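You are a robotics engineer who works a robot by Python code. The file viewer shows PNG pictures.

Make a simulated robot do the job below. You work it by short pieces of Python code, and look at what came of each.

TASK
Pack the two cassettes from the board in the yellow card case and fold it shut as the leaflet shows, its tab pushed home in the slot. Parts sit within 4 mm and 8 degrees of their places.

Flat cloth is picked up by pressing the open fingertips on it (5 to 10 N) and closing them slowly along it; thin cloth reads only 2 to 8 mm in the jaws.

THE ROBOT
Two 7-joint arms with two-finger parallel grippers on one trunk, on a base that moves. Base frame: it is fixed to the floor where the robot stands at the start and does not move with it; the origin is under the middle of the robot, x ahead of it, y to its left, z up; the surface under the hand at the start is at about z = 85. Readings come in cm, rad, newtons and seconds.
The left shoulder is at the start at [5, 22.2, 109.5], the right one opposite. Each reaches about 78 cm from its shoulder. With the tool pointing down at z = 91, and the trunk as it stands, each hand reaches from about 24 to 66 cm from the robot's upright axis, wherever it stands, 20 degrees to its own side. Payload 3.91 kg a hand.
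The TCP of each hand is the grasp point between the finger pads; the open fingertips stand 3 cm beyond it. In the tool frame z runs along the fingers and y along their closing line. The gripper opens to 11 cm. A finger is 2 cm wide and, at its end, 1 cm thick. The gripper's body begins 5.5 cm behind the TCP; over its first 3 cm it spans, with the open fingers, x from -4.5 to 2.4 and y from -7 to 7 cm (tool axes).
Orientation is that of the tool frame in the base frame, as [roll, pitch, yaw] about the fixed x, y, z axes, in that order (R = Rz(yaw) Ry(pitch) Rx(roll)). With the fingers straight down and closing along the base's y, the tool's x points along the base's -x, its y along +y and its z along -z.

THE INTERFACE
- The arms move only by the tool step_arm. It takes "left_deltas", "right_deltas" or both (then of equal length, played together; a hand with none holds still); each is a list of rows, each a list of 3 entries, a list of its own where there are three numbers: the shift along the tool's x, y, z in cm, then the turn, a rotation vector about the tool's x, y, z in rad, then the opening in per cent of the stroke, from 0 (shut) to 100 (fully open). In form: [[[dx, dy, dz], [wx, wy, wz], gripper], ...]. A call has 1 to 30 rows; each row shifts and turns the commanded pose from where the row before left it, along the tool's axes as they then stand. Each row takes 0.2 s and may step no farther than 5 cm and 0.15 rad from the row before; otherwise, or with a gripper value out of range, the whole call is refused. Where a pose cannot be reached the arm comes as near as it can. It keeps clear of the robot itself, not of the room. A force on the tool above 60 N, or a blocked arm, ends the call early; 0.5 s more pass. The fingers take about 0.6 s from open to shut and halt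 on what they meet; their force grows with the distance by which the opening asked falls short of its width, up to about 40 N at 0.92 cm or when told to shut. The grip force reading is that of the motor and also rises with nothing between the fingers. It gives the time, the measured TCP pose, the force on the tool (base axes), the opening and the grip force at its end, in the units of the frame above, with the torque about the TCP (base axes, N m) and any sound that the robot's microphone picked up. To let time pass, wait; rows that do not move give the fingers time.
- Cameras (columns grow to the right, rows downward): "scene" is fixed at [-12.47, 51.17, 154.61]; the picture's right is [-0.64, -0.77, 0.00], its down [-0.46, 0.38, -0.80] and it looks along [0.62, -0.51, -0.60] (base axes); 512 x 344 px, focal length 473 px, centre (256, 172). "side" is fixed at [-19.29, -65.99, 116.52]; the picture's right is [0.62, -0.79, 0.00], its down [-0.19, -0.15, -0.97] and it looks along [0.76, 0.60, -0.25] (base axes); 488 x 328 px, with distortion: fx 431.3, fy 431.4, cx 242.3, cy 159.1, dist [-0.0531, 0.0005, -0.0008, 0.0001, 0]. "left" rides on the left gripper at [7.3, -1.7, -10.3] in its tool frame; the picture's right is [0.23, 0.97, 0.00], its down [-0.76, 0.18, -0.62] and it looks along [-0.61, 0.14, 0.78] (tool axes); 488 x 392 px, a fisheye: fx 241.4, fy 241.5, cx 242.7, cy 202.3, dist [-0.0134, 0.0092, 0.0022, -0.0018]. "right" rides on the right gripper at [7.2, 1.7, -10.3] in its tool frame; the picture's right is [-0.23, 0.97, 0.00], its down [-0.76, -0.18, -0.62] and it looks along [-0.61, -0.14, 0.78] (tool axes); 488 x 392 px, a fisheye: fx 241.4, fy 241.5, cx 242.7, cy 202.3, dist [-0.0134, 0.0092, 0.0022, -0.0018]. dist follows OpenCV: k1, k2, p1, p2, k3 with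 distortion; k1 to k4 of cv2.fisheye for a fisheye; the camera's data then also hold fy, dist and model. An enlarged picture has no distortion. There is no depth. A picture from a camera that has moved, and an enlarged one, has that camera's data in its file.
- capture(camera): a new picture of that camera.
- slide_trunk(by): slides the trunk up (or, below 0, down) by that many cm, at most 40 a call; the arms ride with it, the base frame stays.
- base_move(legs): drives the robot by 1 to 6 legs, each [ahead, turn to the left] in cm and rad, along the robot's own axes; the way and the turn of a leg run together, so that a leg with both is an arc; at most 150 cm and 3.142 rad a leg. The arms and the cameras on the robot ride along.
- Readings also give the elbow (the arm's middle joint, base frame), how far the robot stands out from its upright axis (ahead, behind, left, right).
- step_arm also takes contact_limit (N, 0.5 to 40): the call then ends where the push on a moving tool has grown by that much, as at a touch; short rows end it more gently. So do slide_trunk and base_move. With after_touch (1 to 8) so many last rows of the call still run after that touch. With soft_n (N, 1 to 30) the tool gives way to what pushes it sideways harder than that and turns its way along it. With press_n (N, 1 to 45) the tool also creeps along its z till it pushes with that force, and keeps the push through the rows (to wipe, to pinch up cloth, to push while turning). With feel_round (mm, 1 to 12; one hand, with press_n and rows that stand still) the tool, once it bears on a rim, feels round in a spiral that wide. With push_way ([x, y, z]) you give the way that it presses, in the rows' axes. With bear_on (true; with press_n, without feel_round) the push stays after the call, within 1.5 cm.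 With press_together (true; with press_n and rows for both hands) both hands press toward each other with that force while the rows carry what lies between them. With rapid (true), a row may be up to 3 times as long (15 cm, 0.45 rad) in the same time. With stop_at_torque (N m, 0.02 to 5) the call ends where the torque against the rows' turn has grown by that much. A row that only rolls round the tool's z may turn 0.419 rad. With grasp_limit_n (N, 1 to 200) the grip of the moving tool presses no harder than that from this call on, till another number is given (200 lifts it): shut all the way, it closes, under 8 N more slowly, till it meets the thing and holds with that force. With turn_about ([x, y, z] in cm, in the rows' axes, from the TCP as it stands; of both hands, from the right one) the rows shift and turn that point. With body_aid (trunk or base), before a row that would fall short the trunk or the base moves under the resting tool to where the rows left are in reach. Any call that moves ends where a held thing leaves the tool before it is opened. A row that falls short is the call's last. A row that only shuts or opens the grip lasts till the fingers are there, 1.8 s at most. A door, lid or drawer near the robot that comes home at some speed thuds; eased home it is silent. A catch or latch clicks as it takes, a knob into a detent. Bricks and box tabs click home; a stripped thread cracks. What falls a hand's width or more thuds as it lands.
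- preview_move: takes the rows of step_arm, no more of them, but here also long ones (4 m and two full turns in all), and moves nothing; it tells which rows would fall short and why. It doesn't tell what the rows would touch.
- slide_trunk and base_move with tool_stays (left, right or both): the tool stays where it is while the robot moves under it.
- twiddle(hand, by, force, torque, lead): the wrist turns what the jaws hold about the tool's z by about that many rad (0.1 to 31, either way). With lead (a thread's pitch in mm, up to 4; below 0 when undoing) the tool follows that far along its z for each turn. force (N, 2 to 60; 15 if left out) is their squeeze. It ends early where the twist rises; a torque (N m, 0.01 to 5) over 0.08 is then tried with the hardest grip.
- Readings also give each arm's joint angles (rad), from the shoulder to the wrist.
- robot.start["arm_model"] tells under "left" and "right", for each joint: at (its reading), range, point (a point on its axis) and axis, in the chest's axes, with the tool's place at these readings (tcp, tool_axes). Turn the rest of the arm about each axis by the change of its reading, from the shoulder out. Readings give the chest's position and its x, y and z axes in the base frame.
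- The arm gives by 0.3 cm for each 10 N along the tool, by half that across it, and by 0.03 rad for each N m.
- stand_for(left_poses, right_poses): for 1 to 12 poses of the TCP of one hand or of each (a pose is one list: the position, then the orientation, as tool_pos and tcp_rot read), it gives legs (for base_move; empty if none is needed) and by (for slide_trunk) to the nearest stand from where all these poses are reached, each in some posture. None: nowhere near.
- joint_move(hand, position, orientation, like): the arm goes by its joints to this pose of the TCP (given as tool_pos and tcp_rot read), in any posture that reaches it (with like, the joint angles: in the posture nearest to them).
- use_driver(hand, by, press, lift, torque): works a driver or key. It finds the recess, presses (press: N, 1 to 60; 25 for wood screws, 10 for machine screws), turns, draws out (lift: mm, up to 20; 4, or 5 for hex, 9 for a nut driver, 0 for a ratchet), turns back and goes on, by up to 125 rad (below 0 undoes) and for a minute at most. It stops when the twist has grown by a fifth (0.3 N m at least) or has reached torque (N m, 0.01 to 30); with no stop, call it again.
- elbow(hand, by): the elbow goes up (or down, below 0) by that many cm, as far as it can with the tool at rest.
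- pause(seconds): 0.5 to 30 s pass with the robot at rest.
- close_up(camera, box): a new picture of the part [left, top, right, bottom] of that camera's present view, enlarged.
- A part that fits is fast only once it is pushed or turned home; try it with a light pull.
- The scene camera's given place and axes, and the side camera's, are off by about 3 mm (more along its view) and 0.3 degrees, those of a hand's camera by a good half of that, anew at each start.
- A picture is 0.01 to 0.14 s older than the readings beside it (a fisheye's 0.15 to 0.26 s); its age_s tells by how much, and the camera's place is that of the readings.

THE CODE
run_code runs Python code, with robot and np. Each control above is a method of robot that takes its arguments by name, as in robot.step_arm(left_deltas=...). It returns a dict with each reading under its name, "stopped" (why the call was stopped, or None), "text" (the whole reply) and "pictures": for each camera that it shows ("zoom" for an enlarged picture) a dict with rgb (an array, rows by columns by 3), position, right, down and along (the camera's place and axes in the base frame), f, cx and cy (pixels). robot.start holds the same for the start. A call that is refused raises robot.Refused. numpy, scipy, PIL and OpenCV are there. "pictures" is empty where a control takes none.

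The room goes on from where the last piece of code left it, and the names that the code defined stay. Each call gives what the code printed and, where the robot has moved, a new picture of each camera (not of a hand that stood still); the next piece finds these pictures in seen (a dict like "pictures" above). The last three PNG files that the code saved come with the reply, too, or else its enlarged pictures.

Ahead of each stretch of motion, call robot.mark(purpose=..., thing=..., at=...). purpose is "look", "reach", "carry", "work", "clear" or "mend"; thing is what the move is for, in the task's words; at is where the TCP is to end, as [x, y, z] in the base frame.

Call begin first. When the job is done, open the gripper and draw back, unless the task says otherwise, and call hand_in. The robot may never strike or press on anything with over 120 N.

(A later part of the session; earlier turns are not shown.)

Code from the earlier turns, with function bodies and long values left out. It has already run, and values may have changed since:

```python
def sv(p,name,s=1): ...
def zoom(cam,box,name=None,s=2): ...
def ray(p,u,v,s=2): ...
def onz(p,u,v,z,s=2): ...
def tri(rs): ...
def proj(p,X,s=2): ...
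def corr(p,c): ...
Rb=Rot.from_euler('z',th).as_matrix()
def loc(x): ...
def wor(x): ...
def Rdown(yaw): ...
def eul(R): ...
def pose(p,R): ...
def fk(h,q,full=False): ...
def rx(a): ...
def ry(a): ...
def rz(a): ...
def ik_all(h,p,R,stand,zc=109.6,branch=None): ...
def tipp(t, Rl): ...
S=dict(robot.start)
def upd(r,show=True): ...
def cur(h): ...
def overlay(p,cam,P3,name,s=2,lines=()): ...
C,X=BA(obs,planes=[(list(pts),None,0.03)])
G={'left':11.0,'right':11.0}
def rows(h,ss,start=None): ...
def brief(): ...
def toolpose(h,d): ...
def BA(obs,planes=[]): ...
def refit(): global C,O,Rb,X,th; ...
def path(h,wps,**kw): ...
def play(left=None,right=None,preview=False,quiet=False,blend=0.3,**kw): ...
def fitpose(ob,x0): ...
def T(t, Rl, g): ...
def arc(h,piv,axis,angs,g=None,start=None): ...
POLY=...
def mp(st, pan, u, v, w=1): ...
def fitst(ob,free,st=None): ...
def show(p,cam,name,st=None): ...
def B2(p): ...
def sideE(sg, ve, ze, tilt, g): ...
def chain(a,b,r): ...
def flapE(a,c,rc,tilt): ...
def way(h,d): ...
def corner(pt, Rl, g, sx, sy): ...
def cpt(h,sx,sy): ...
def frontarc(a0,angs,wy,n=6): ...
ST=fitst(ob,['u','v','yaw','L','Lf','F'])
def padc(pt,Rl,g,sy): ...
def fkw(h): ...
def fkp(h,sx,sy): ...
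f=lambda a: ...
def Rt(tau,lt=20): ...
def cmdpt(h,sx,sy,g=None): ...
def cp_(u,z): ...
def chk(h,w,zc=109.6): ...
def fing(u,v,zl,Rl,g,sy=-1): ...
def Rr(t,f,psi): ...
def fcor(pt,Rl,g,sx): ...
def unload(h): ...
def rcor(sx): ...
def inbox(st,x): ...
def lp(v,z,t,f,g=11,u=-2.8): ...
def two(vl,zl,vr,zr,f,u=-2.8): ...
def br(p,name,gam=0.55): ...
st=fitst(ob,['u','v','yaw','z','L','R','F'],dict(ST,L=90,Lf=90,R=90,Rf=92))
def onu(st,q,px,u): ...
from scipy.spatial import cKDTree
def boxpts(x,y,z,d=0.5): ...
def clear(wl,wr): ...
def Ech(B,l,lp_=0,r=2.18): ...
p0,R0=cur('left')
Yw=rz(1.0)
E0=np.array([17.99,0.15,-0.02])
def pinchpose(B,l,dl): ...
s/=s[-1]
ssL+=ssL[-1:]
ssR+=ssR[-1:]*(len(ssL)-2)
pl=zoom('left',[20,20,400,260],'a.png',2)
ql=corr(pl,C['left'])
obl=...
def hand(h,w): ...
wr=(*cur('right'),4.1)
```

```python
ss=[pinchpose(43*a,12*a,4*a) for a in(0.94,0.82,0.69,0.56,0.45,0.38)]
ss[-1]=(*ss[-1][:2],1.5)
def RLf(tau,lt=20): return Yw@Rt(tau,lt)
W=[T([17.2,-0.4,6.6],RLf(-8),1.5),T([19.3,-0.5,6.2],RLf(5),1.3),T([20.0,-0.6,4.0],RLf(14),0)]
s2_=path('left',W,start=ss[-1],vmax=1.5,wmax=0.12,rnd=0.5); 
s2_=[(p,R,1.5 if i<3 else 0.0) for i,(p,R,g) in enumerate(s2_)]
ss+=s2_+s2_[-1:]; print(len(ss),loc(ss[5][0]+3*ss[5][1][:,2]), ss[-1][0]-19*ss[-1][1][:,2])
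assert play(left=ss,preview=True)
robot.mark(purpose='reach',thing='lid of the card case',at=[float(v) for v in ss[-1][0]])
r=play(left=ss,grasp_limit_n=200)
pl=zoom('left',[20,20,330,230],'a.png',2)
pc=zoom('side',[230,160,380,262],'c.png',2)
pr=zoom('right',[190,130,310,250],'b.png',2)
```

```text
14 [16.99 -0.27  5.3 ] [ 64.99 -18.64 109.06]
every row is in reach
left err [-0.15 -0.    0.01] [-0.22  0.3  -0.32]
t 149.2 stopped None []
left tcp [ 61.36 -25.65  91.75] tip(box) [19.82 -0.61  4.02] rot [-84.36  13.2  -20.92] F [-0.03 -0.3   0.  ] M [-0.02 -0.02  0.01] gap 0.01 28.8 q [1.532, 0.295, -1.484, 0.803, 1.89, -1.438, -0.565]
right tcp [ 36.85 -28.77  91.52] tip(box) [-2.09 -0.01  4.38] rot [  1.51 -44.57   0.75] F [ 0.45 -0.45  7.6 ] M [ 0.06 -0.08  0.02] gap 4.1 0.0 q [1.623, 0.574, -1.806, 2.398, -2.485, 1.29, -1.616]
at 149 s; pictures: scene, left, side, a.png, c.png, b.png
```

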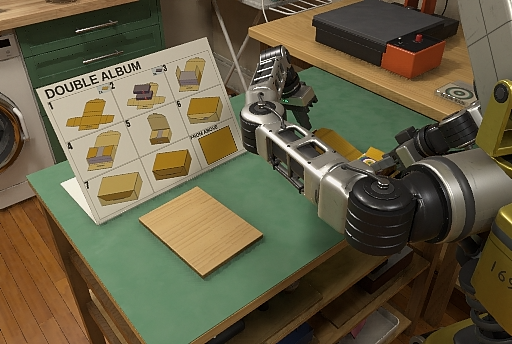

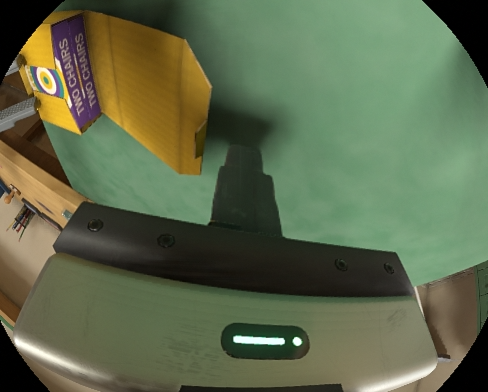

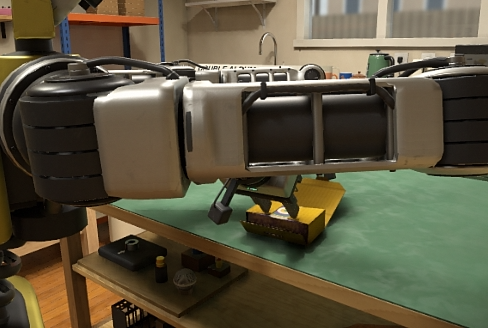

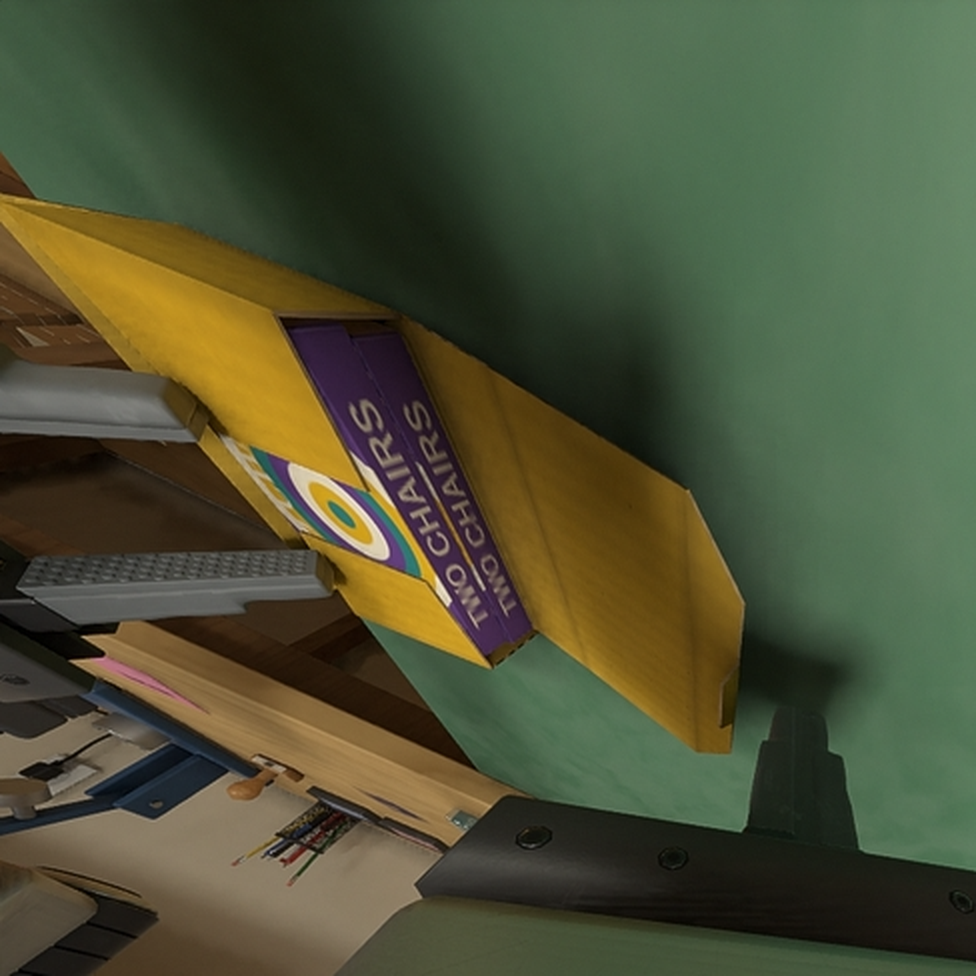

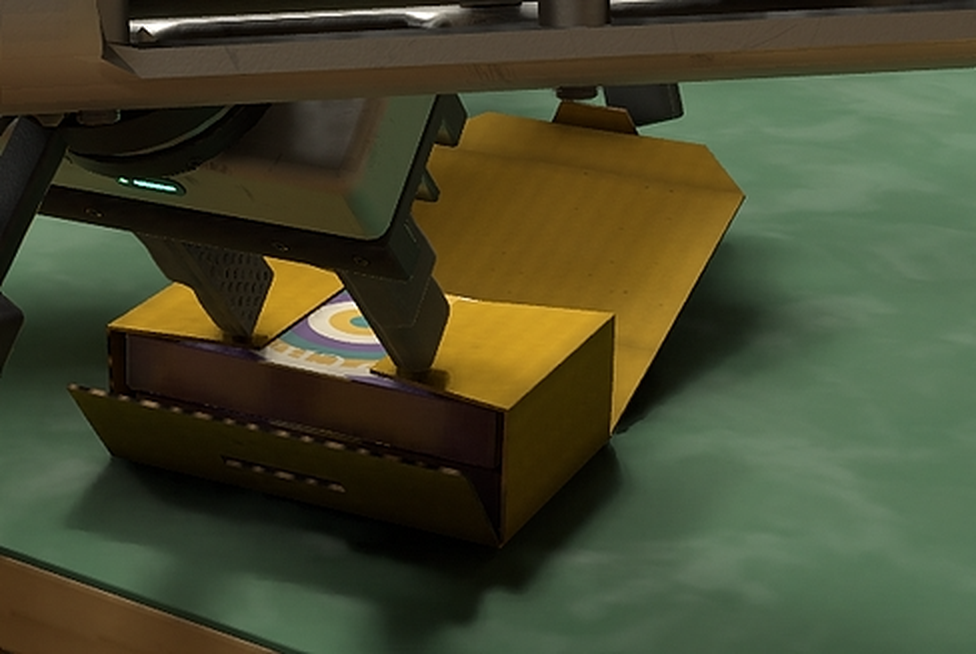

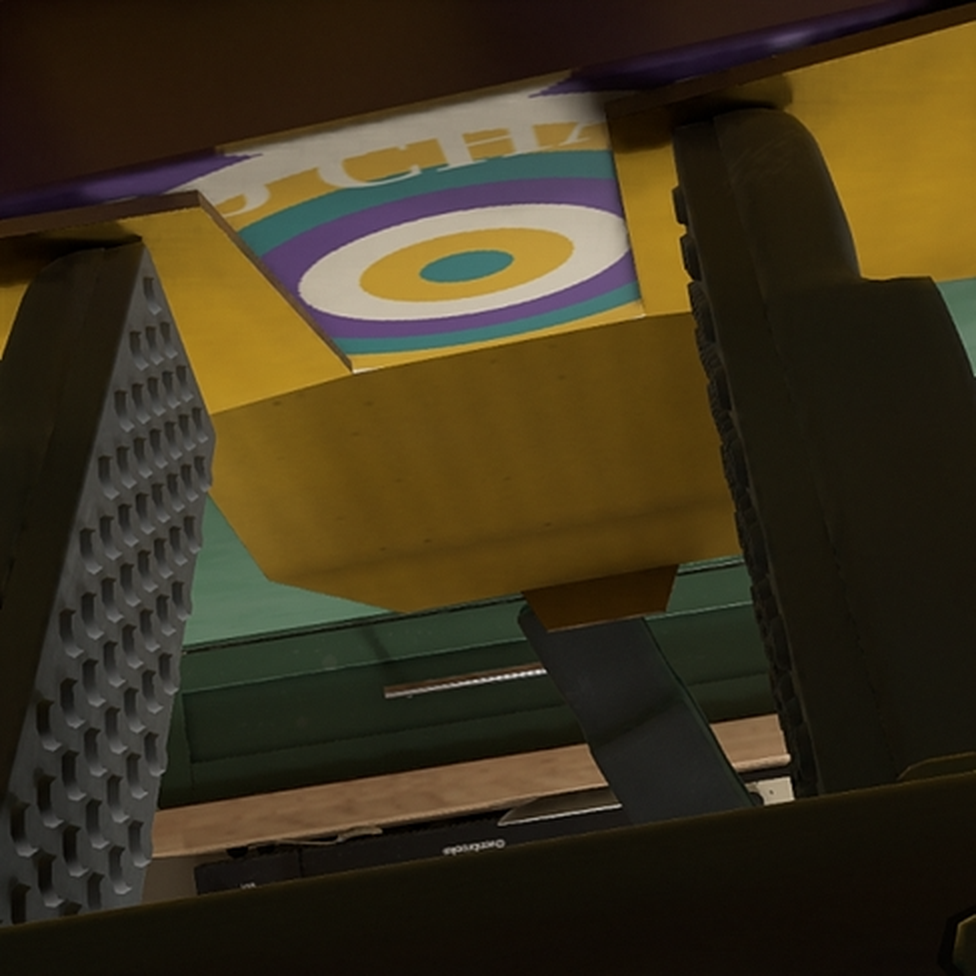

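```python
ql=corr(pl,C['left']); qc=corr(pc,C['side'])
obl=[(ql,('L',3.8,9.4,0),(278,317)),(ql,('L',3.8,5.75,0),(399,315)),(ql,('R',3.8,-9.4,0),(493,667)),(ql,('R',3.8,-5.75,0),(535,632)),(ql,('lid',16.02,5.69,1),(686,490)),(ql,('lid',16.02,-5.69,1),(697,751)),(ql,('lip',18.2,3.73,1),(743,605)),(ql,('lip',18.2,-3.73,1),(730,754))]
sl=fitst(obl,['u','v','yaw','z','B','lid','lip'],dict(ST,B=20,lid=2))
print(mp(sl,'lip',18.2,0,0))
obc=[(qc,('R',-3.8,-9.4,0),(505,412)),(qc,('R',3.8,-9.4,0),(614,313)),(qc,('R',-3.8,-5.75,0),(501,545)),(qc,('L',-3.8,9.4,0),(110,327)),(qc,('lid',16.02,-5.69,1),(745,196)),(qc,('lip',18.2,-3.73,1),(707,145)),(qc,('lip',18.2,3.73,1),(492,112)),(qc,('F',-7.69,5.69,1),(70,383))]
s2=fitst(obc,['u','v','yaw','z','F','B','lip'],dict(ST,B=20,lid=2))
print(mp(s2,'lip',18.2,0,0))
pl2=zoom('left',[175,95,275,195]); br(pl2,'a.png',0.7)
```

```text
{'u': -0.4, 'v': 0.01, 'yaw': 1.17, 'z': -0.18, 'B': 16.91, 'lid': 0.53, 'lip': 1.45} res [-2. -1.  5.  1. -4.  1.  3.  1.  1.  1. -1.  1. -1. -3. -1. -0.]
[17.13  0.37  4.11]
{'u': -0.35, 'v': -0.06, 'yaw': 0.77, 'z': -0.08, 'F': 50.0, 'B': 16.16, 'lip': 2.84} res [-1. -2. -3.  3.  3. -1.  0.  0.  2. -0.  1.  0. -2. -0. -0. -0.]
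[17.15  0.18  4.34]
at 149 s; pictures: a.png
```

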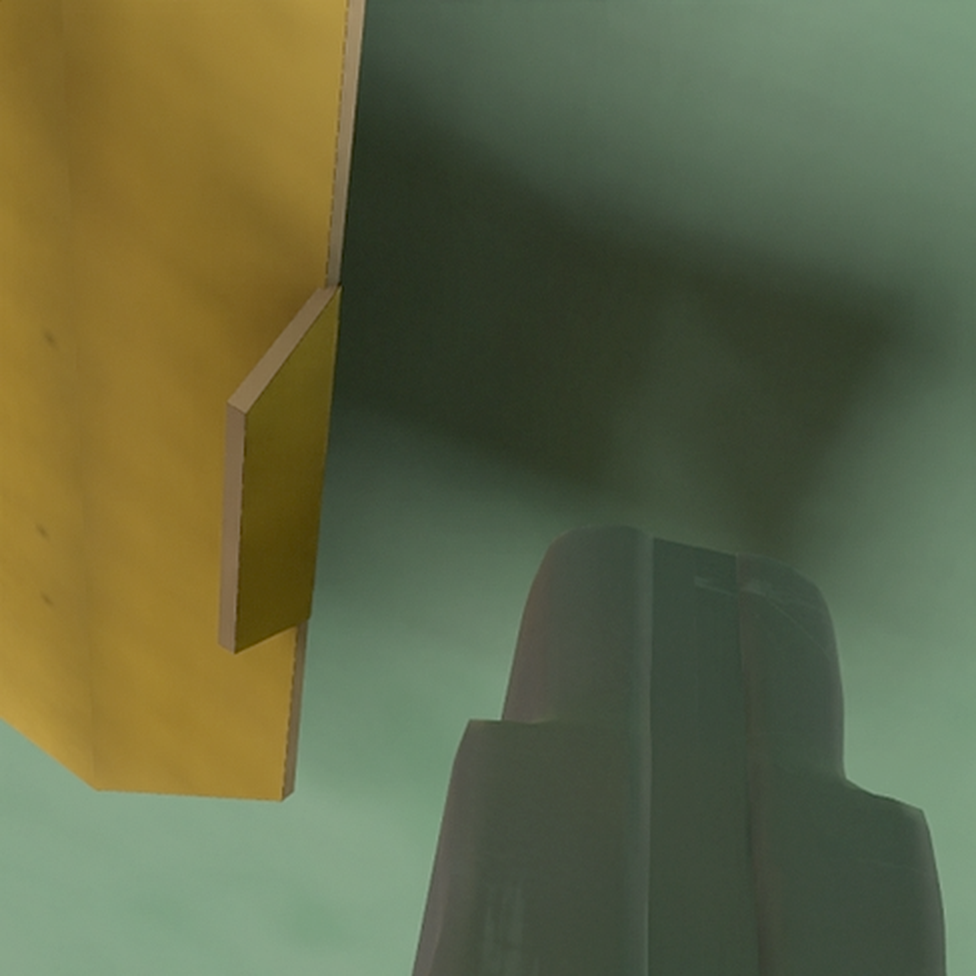

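```python
ST.update(u=-0.38,v=-0.08,yaw=1.0,B=17,lid=0.5,lip=1.5)
def tp(pt,Rl,g,a): return wor(np.array(pt)-Rl@np.array(a)),Rb@Rl,g
def ph1(B,l,li,tau,du=0): return tp(B2(Ech(B,l,li)+[du,-1.6,-0.1]),RLf(tau),0.0,[0,-1.03,1.4])
def ph2(B,l,li,s,tau,g,v=-1.4):
    a=np.radians([B,B+l,B+l+li]); L=[4,min(s,8.12),max(0,s-8.12)]; an=a[2] if s>8.12 else a[1]
    c=np.array([3.9+np.cos(a)@L+0.525*np.sin(an),v,np.sin(a)@L-0.525*np.cos(an)])
    return tp(B2(c),RLf(tau),g,[0.8,-g/2-0.5,2.55])
W=[ph1(17,0.5,1.5,15,0.7),ph1(17,0.5,1.5,15),ph1(14,14,8,15),ph1(20,20,10,16),ph1(32,23,10,18)]
for w in W+[ph1(42,26,10,20),ph2(42,26,10,8.75,20,0)]: print(loc(w[0]+3*w[1][:,2]))
ss=path('left',W[:1],n=3)+path('left',W[1:],start=W[0],vmax=1.3,n=9)
ss=ss[:3]+[W[1]]+path('left',W[2:],start=W[1],n=8)
assert play(left=ss,preview=True)
robot.mark(purpose='work',thing='back wall and lid of the card case',at=[float(v) for v in ss[-1][0]])
r=play(left=ss+ss[-1:])
pl=zoom('left',[20,20,330,230],'a.png',2)
pc=zoom('side',[230,160,380,262],'c.png',2)
```

```text
[18.49 -1.9   2.5 ]
[17.79 -1.91  2.5 ]
[16.97 -1.92  4.24]
[15.51 -1.95  6.43]
[13.04 -1.99  8.9 ]
[10.48 -2.04 10.47]
[10.64 -2.19 10.4 ]
every row is in reach
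left err [-0.07  0.02  0.09] [ 0.   -0.18 -0.15]
t 151.9 stopped None []
left tcp [ 54.86 -27.73  96.67] tip(box) [12.98 -1.97  8.99] rot [-82.9   16.41 -21.18] F [0.14 1.29 0.1 ] M [ 0.01 -0.02  0.03] gap 0.01 28.6 q [1.613, 0.365, -1.485, 1.114, 1.96, -1.442, -0.286]
right tcp [ 36.85 -28.78  91.52] tip(box) [-2.09 -0.02  4.38] rot [  1.51 -44.57   0.75] F [-0.81 -0.01  7.7 ] M [ 0.06 -0.13  0.02] gap 4.1 0.1 q [1.627, 0.574, -1.805, 2.398, -2.48, 1.29, -1.616]
at 152 s; pictures: scene, left, side, a.png, c.png
```

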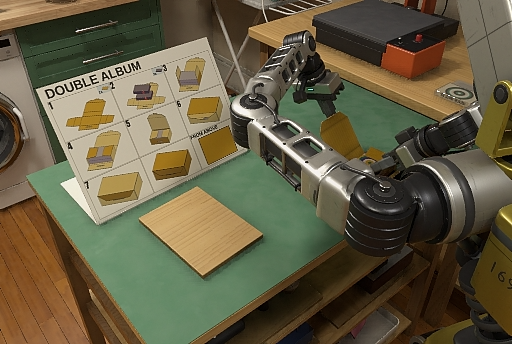

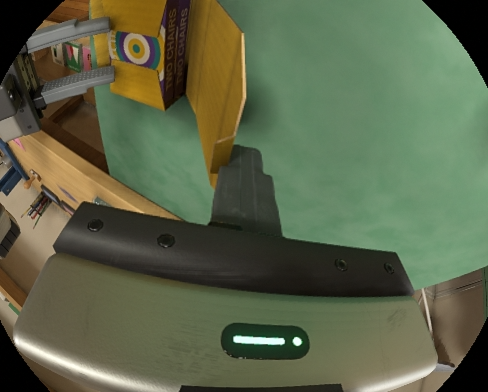

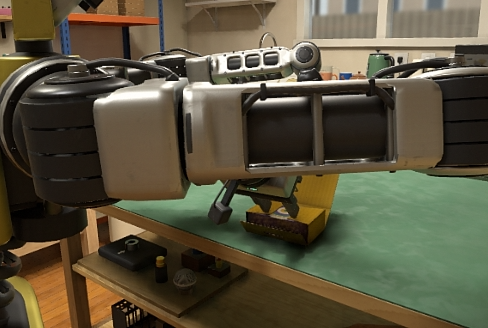

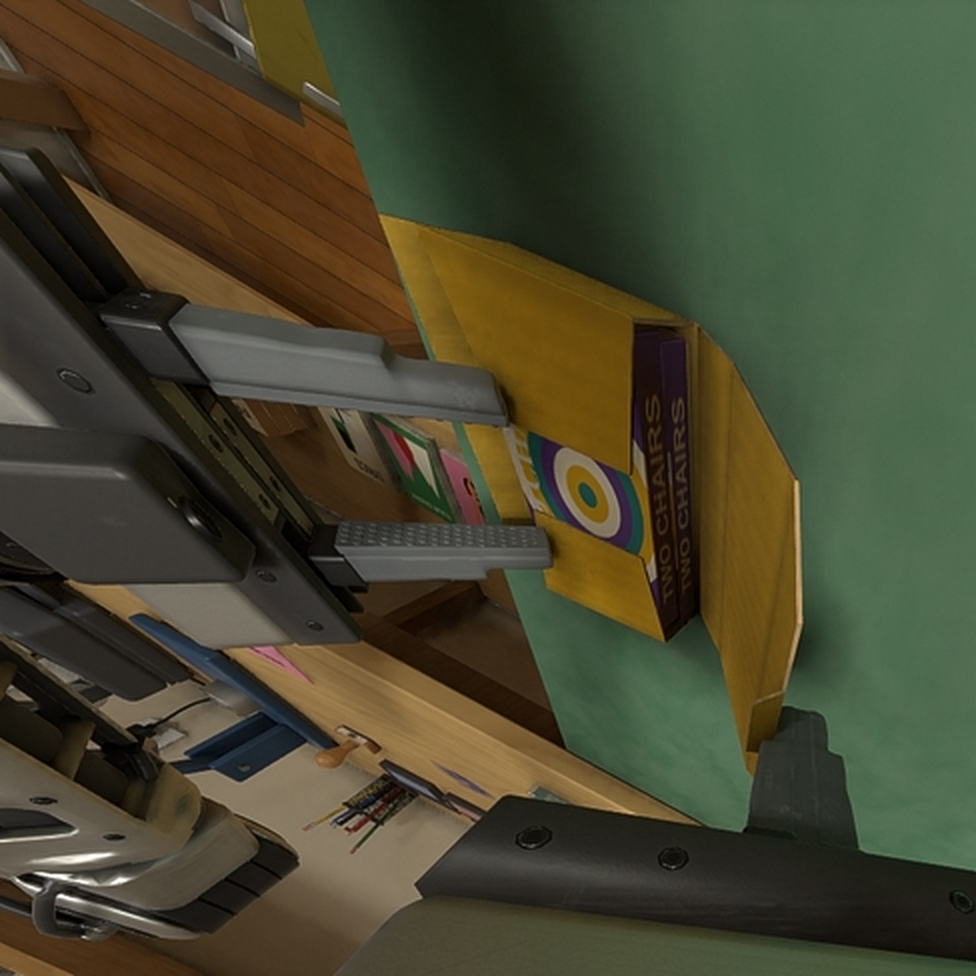

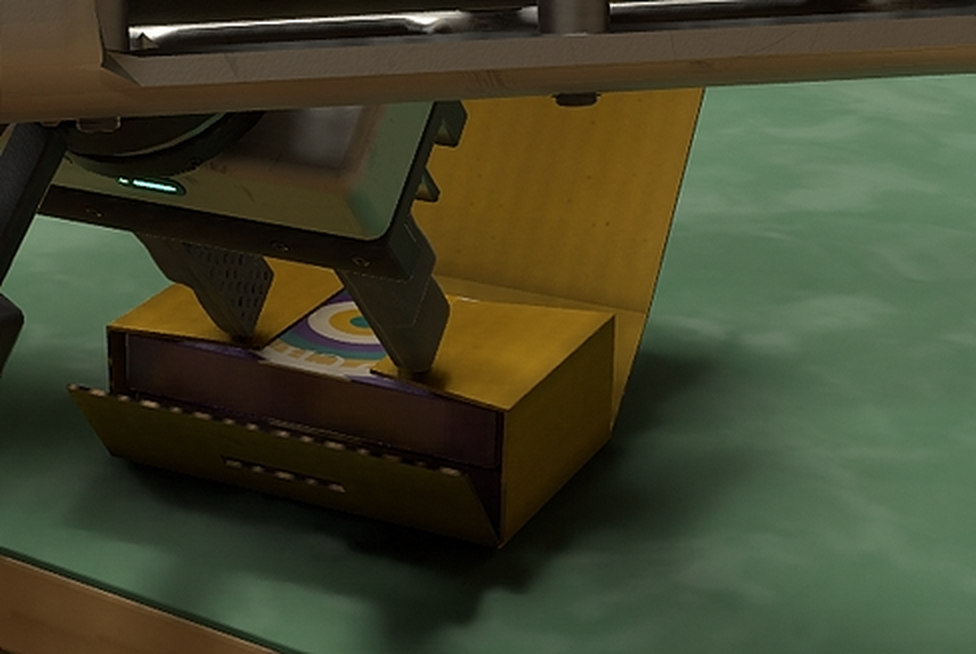

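```python
K=np.array([[42,26,8,8.75,20,0],[54,34,5,8.1,21,1.5],[68,38,3,7.4,23,4.5],[80,42,3,7.15,25,7.2],[88,49,3,7.0,26,8.5]])
tt=[2,5,8,11,14.5]
ss=path('left',[ph2(*K[0])],n=2)+[ph2(*[np.interp(i,tt,K[:,j]) for j in range(6)]) for i in list(range(3,14))+[13.8,14.3,14.5]]
ss+=ss[-1:]
gs=[0.0]+[a[2] if a[2]>1.2 else 0.0 for a in ss[:-1]]; ss=[(p,R,float(g)) for (p,R,_),g in zip(ss,gs)]
print([clear(w,wr) for w in ss[-6:]],np.round(gs,1))
assert play(left=ss,preview=True)
robot.mark(purpose='work',thing='back wall and lid of the card case',at=[float(v) for v in ss[-1][0]])
r=play(left=ss+ss[-1:])
pl=zoom('left',[100,0,400,230],'a.png',2)
pc=zoom('side',[230,160,380,262],'c.png',2)
pr=zoom('right',[115,60,375,260],'b.png',2)
```

```text
[4.1, 3.5, 3.0, 2.6, 2.5, 2.5] [0.  0.  0.  0.  0.  1.5 2.5 3.5 4.5 5.4 6.3 7.2 7.6 7.9 8.2 8.4 8.5]
every row is in reach
left err [-0.07  0.04  0.01] [-0.11  0.47 -0.15]
t 155.6 stopped None []
left tcp [ 45.41 -29.05  94.48] tip(box) [ 3.05 -2.28  6.96] rot [-79.47  24.45 -22.54] F [1.72 1.02 0.6 ] M [ 0.    0.01 -0.03] gap 8.54 0.0 q [1.532, 0.435, -1.475, 1.454, 2.0, -1.321, -0.031]
right tcp [ 36.85 -28.78  91.52] tip(box) [-2.09 -0.02  4.38] rot [  1.51 -44.57   0.75] F [-0.86 -0.51  7.8 ] M [ 0.06 -0.07  0.03] gap 4.1 0.0 q [1.623, 0.574, -1.806, 2.398, -2.484, 1.292, -1.616]
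at 156 s; pictures: scene, left, side, a.png, c.png, b.png
```

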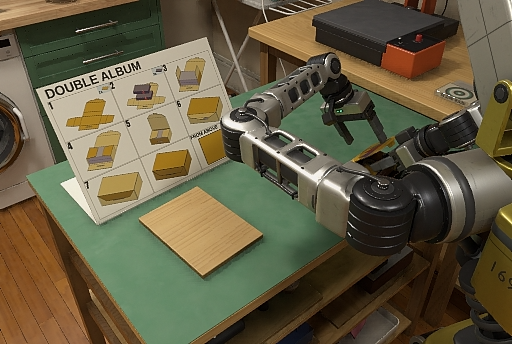

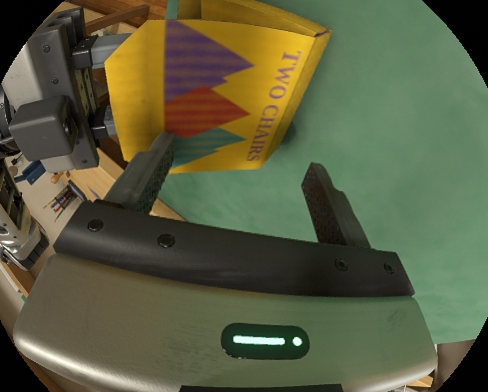

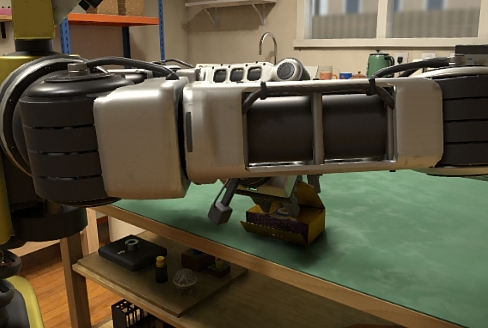

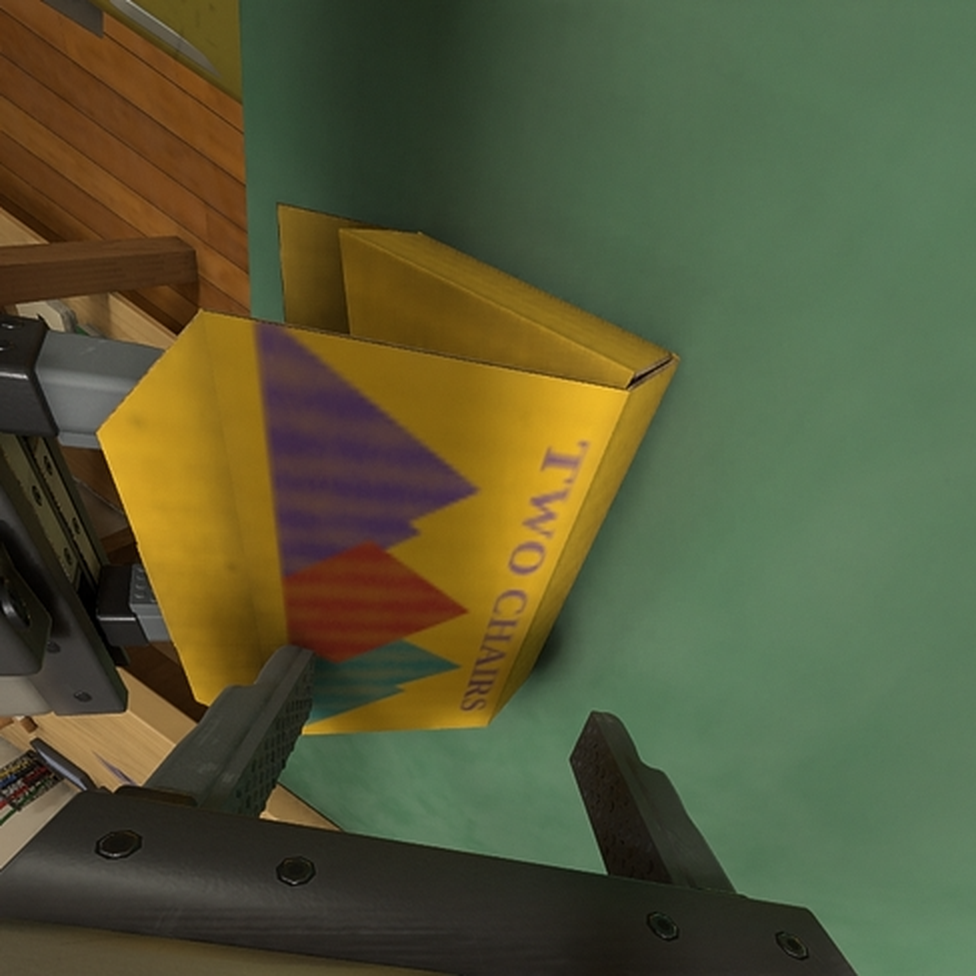

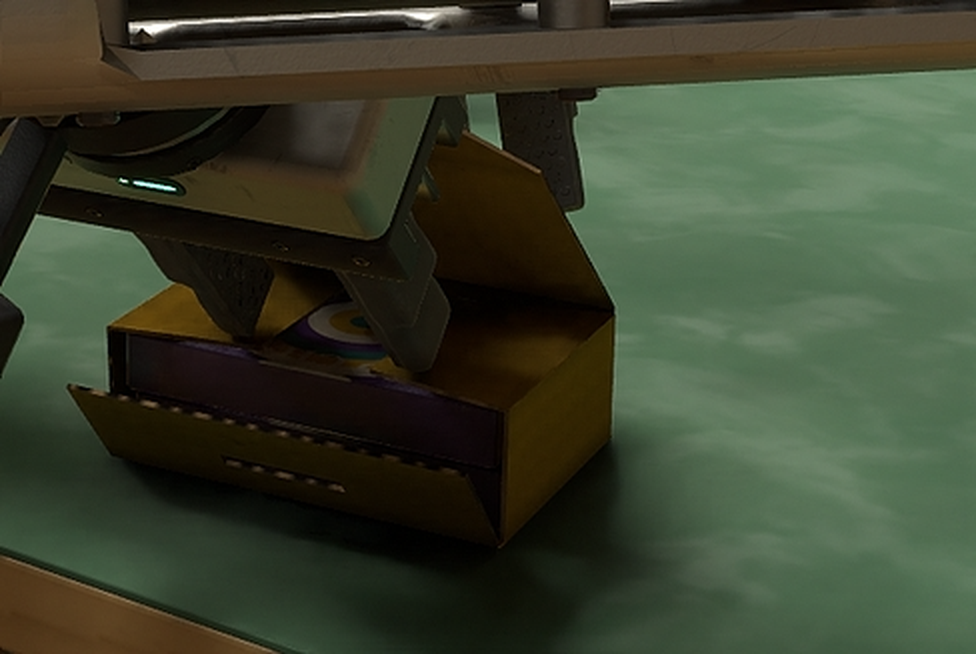

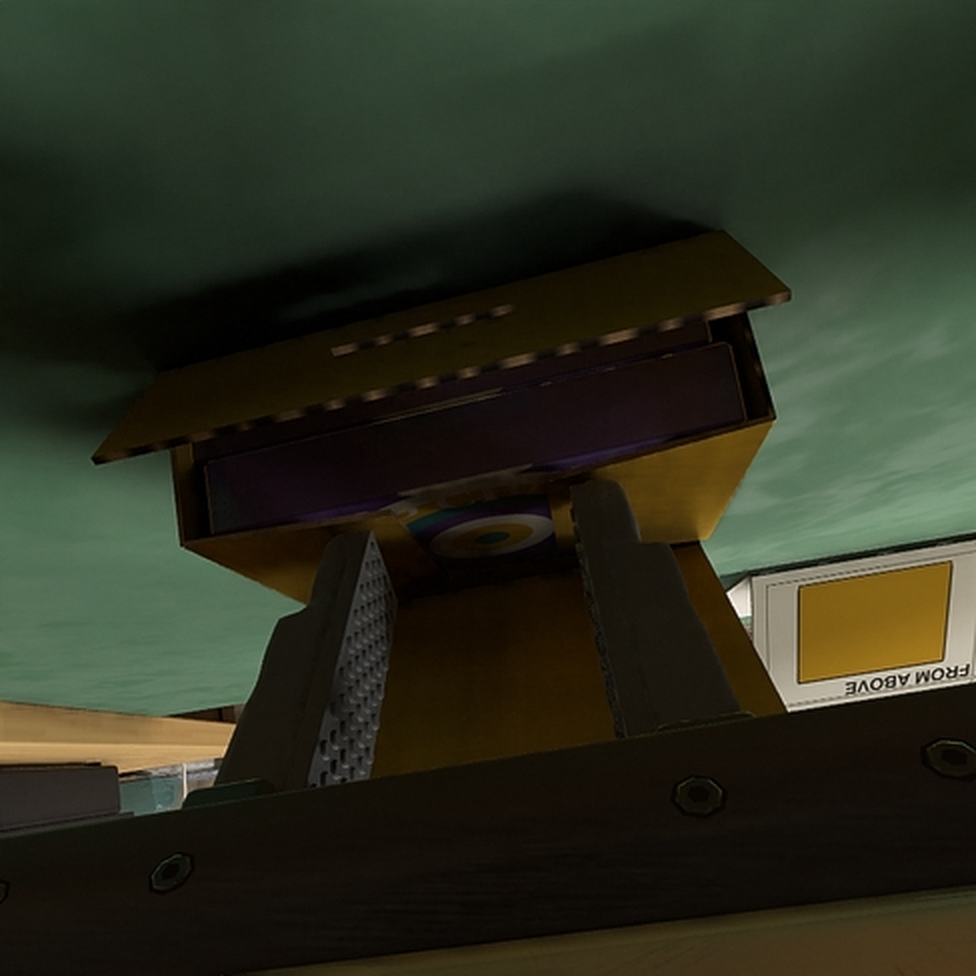

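```python
ql=corr(pl,C['left']); qc=corr(pc,C['side'])
obl=[(ql,('L',-3.8,9.4,0),(340,229)),(ql,('B',3.9,5.69,-1),(679,356)),(ql,('B',7.9,5.69,-1),(629,389)),(ql,('B',7.9,-5.69,-1),(489,725)),(ql,('lid',16.02,5.69,-1),(201,310)),(ql,('lip',18.2,3.73,-1),(97,434)),(ql,('lip',18.2,-3.73,-1),(195,698)),(ql,('F',-7.69,5.69,1),(278,204))]
sl=fitst(obl,['u','v','yaw','z','B','lid','lip'],dict(ST,B=88,lid=48))
print(onu(s2,qc,(613,305),3.93),onu(s2,qc,(614,313),3.8))
ST.update(B=sl['B'],lid=sl['lid'],lip=sl['lip'])
def cardpts(st,pans):
    out=[]
    for k in pans:
        a,b,c,d=np.array(POLY[k]); 
        A=np.array([mp(st,k,*x,0) for x in(a,b,c,d)])
        n1=int(np.linalg.norm(b-a)/0.25)+2; n2=int(np.linalg.norm(d-a)/0.25)+2
        out+=[(1-i)*((1-j)*A[0]+j*A[3])+i*((1-j)*A[1]+j*A[2]) for i in np.linspace(0,1,n1) for j in np.linspace(0,1,n2)]
    return wor(np.array(out))
def cclear(h,w,st,pans): return round(float(cKDTree(cardpts(st,pans)).query(hand(h,w))[0].min()),2)
RF=Yw@Rr(27,43,0)
def fw(u,z,v=-5.0,R=None,g=0.0): return tp(B2([u,v,z]),RF if R is None else R,g,[-1,g/2+0.75,2.95])
unload('right')
pR,RR_=cur('right')
a=[(pR+Rb@[du,0,dz],RR_,4.1) for du,dz in((0,0.1),(-0.1,0.25),(-0.5,0.3),(-1.0,0.35),(-1.6,0.35))]
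W=[fw(-4.6,5.7,0.5,Yw@Rr(9,42,0),2.6),fw(-6.7,4.6,-3.6,Yw@Rr(22,41,0),0.0),fw(-6.75,2.6,-5.0)]
b=path('right',W,start=a[-1],n=10,ease=True,rnd=0.4)
ssR=a+b; ssR=[(p,R,g if g>1.2 else 0.0) for p,R,g in ssR]
gam=np.interp(np.arange(1,16),[0,2,5,8,14,15],[43,39,35,29,15.5,15])
ssL=[ph2(89,91-g_,3,7.0-0.45*np.radians(43-g_),25.5,float(np.interp(g_,[17,30],[7.4,8.5]))) for g_ in gam]
for wl,w,g_ in zip(ssL,ssR,gam):
    s_=dict(ST,B=89,lid=91-g_)
    print(round(g_),clear(wl,w),cclear('right',w,s_,['lip','tab']),cclear('right',w,s_,['F']),chk('right',w)[0],cclear('left',wl,s_,['B']))
p,R,g=ssL[-1]; print(inbox(ST,p+R@[1,g/2,3]))
play(left=ssL,right=ssR,preview=True)
```

```text
{'u': -0.43, 'v': 0.11, 'yaw': 1.41, 'z': -0.04, 'B': 89.86, 'lid': 45.25, 'lip': 4.91} res [ 2.  2. -3. -0.  1. -1. -2.  2.  2.  0. -1. -5.  1.  5.  1.  0.]
[ 3.93 -5.63  3.91] [ 3.8  -5.72  3.73]
41 2.1 1.2 3.35 24.7 3.06
39 1.9 0.97 3.38 24.6 2.87
38 1.9 0.99 3.13 24.2 2.75
36 2.1 1.03 2.82 23.7 2.64
35 2.4 1.13 2.39 23.1 2.53
33 2.4 0.86 2.11 22.8 2.4
31 2.9 0.67 1.52 22.3 2.27
29 3.1 0.68 0.93 21.9 2.08
27 3.0 0.8 0.53 21.6 1.78
24 3.2 1.01 0.63 21.5 1.49
22 3.8 2.06 0.88 21.5 1.21
20 4.3 2.34 0.85 21.8 0.95
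18 5.0 2.76 0.39 22.3 0.7
16 5.5 3.12 0.42 22.9 0.57
15 5.8 3.4 0.49 23.2 0.55
[ 4.48 -1.37  2.42]
every row is in reach
at 156 s; pictures: scene, side
```

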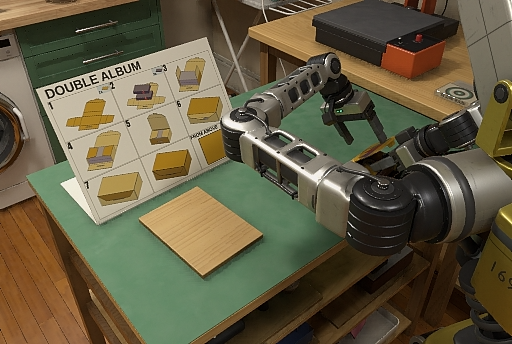

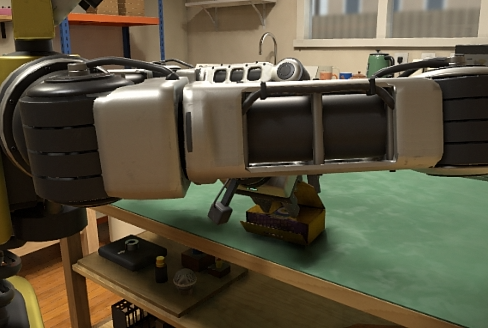

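```python
W=[fw(-4.6,6.25,0.2,Yw@Rr(16,40,0),2.4),fw(-6.9,4.9,-4.6,Yw@Rr(28,40,0),0.0),fw(-6.75,2.6,-5.0)]
b=path('right',W,start=a[-1],n=11,ease=True,rnd=0.4,vmax=2.0)
ssR=a+b; ssR=[(p,R,g if g>1.2 else 0.0) for p,R,g in ssR]
gam=np.interp(np.arange(1,17),[0,2,5,9,15,16],[43,39.5,35.5,30,15.5,15])
ssL=[ph2(89,91-g_,3,7.0-0.45*np.radians(43-g_),25.5,float(np.interp(g_,[17,28],[7.3,8.5]))) for g_ in gam]
ok=True
for wl,w,g_ in zip(ssL,ssR,gam):
    s_=dict(ST,B=89,lid=91-g_); c=(clear(wl,w),cclear('right',w,s_,['lip','tab']),cclear('right',w,s_,['F']),chk('right',w)[0]); print(round(g_),c)
    ok&=c[1]>0.4 and c[2]>0.3 and c[3]>22.2
assert ok and play(left=ssL,right=ssR,preview=True)
robot.mark(purpose='reach',thing='front wall of the card case',at=[float(v) for v in ssR[-1][0]])
r=play(left=ssL+ssL[-1:],right=ssR+ssR[-1:],blend=0.6)
pl=zoom('left',[100,0,400,230],'a.png',2)
pc=zoom('side',[225,175,355,262]); br(pc,'c.png',0.7)
pr=zoom('right',[170,40,430,240]); br(pr,'b.png',0.7)
```

```text
41 (2.2, 1.23, 3.35, np.float64(24.7))
40 (1.9, 1.01, 3.38, np.float64(24.6))
38 (2.0, 1.04, 3.13, np.float64(24.2))
37 (2.2, 1.07, 2.82, np.float64(23.7))
36 (2.4, 1.19, 2.39, np.float64(23.1))
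34 (2.5, 0.93, 2.17, np.float64(22.9))
33 (2.8, 0.64, 1.71, np.float64(22.6))
31 (3.0, 0.57, 1.25, np.float64(22.4))
30 (2.9, 0.6, 0.9, np.float64(22.4))
28 (3.0, 0.74, 0.73, np.float64(22.4))
25 (3.3, 1.49, 0.86, np.float64(22.4))
23 (4.2, 2.23, 1.14, np.float64(22.6))
20 (4.9, 2.62, 1.09, np.float64(23.0))
18 (5.3, 3.11, 0.58, np.float64(23.1))
16 (5.6, 3.25, 0.45, np.float64(23.2))
15 (5.8, 3.4, 0.49, np.float64(23.2))
every row is in reach
left err [-0.06  0.05  0.12] [ 0.11  0.2  -0.12]
right err [-0.06 -0.04 -0.22] [ 0.06  0.53 -0.07]
t 159.1 stopped None []
left tcp [ 43.17 -29.32  92.  ] tip(box) [ 0.82 -2.3   4.46] rot [-79.77  23.7  -22.22] F [ 0.82 -0.79  0.2 ] M [0.01 0.04 0.01] gap 7.36 0.0 q [1.504, 0.443, -1.518, 1.548, 1.95, -1.236, 0.026]
right tcp [ 31.96 -35.92  88.35] tip(box) [-7.81 -5.59  1.38] rot [  0.8  -42.12  27.66] F [-0.21 -0.08 -0.4 ] M [0.01 0.02 0.  ] gap 0.0 31.0 q [1.429, 1.197, -1.813, 2.452, -2.365, 0.607, -1.862]
at 159 s; pictures: scene, right, left, side, a.png, c.png, b.png
```

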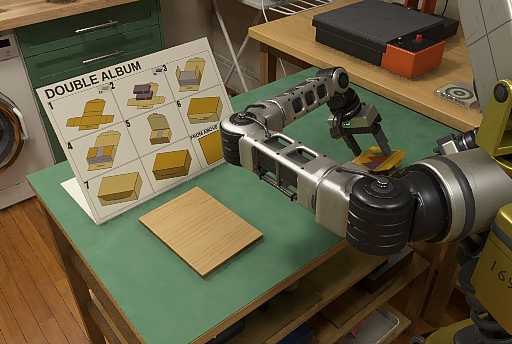

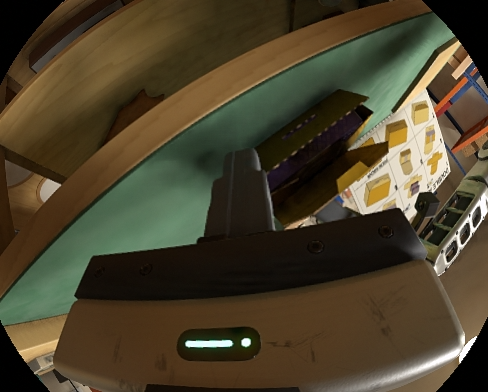

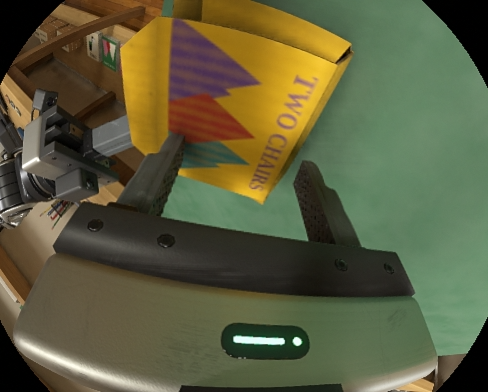

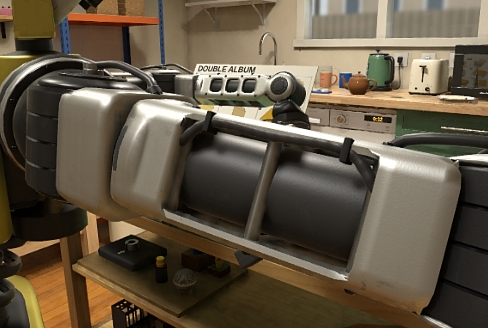

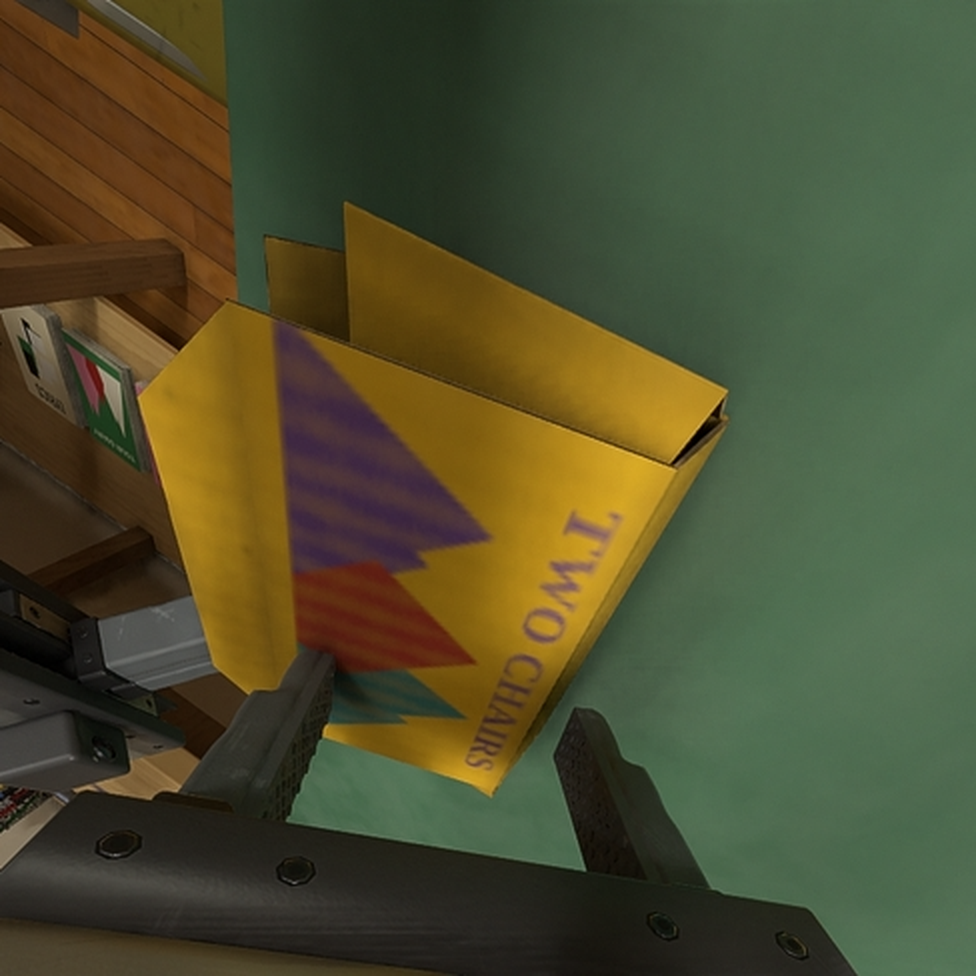

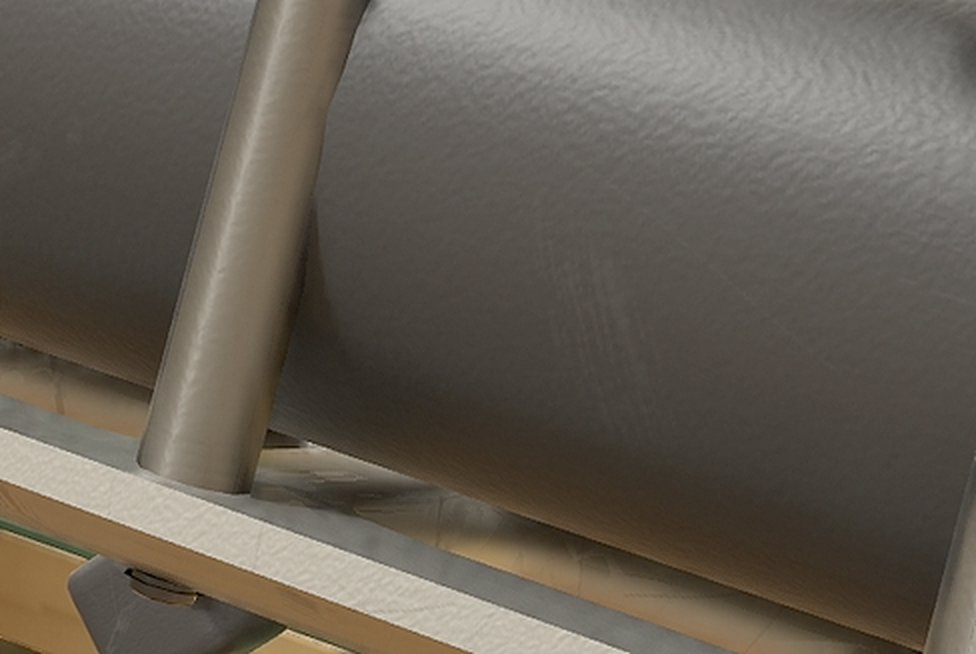

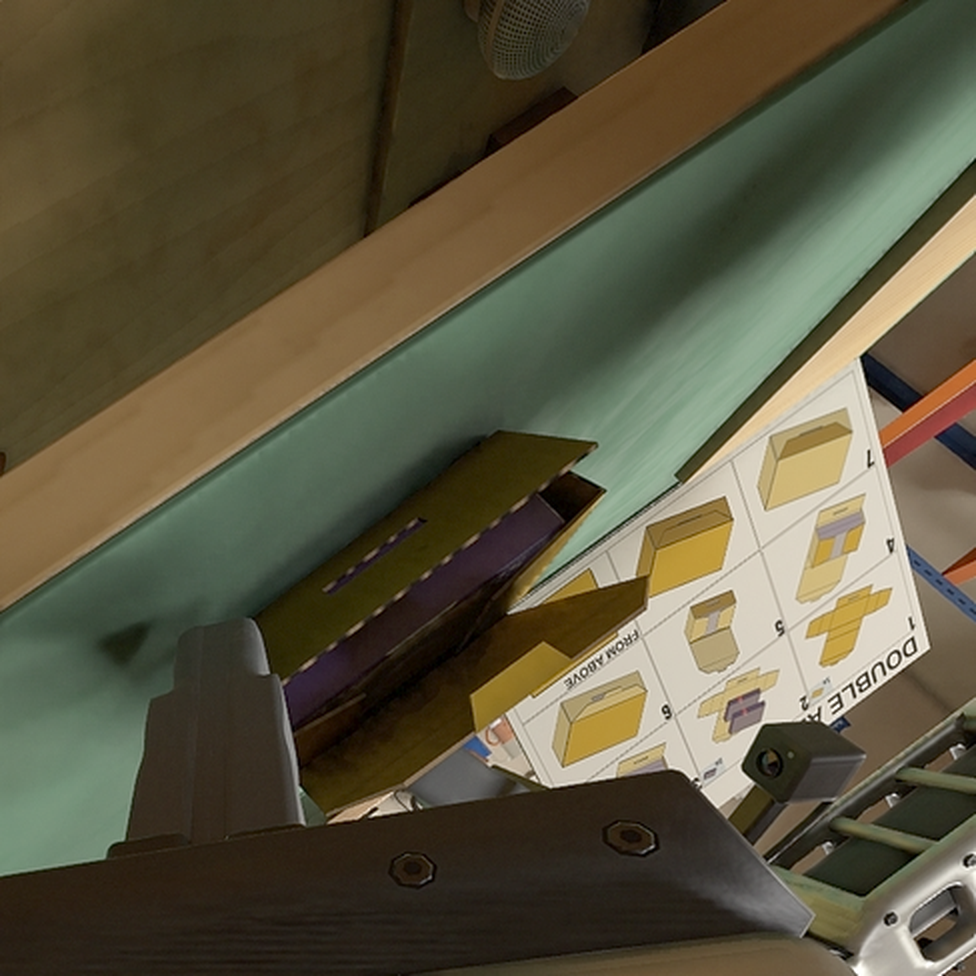

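```python
print(S['right_elbow'],S['chest position'])
ql=corr(pl,C['left'])
obl=[(ql,('L',-3.8,9.4,0),(344,201)),(ql,('L',3.8,9.4,0),(727,390)),(ql,('B',3.9,5.69,-1),(729,420)),(ql,('B',7.9,5.69,-1),(677,467)),(ql,('B',7.9,-5.69,-1),(493,795)),(ql,('lid',16.02,5.69,-1),(226,300)),(ql,('lip',18.2,3.73,-1),(139,399)),(ql,('lip',18.2,-3.73,-1),(214,664)),(ql,('F',-7.69,5.69,1),(265,235))]
sl=fitst(obl,['u','v','yaw','z','B','lid','lip','L'],dict(ST,B=89,lid=75))
pr=zoom('right',[240,75,400,235]); br(pr,'b.png',0.55)
ps=zoom('scene',[325,110,425,185],'a.png',2)
```

```text
[1.73, -65.07, 107.19] [2.69, -12.9, 109.42]
{'u': -0.63, 'v': 0.14, 'yaw': 0.88, 'z': 0.09, 'B': 92.57, 'lid': 70.7, 'lip': 2.22, 'L': 73.44} res [ 2.  2.  0. -2. -3. -1.  2.  3. -0.  0. -0. -1. -1. -6. -0.  3. -0.  3.]
at 159 s; pictures: b.png, a.png
```

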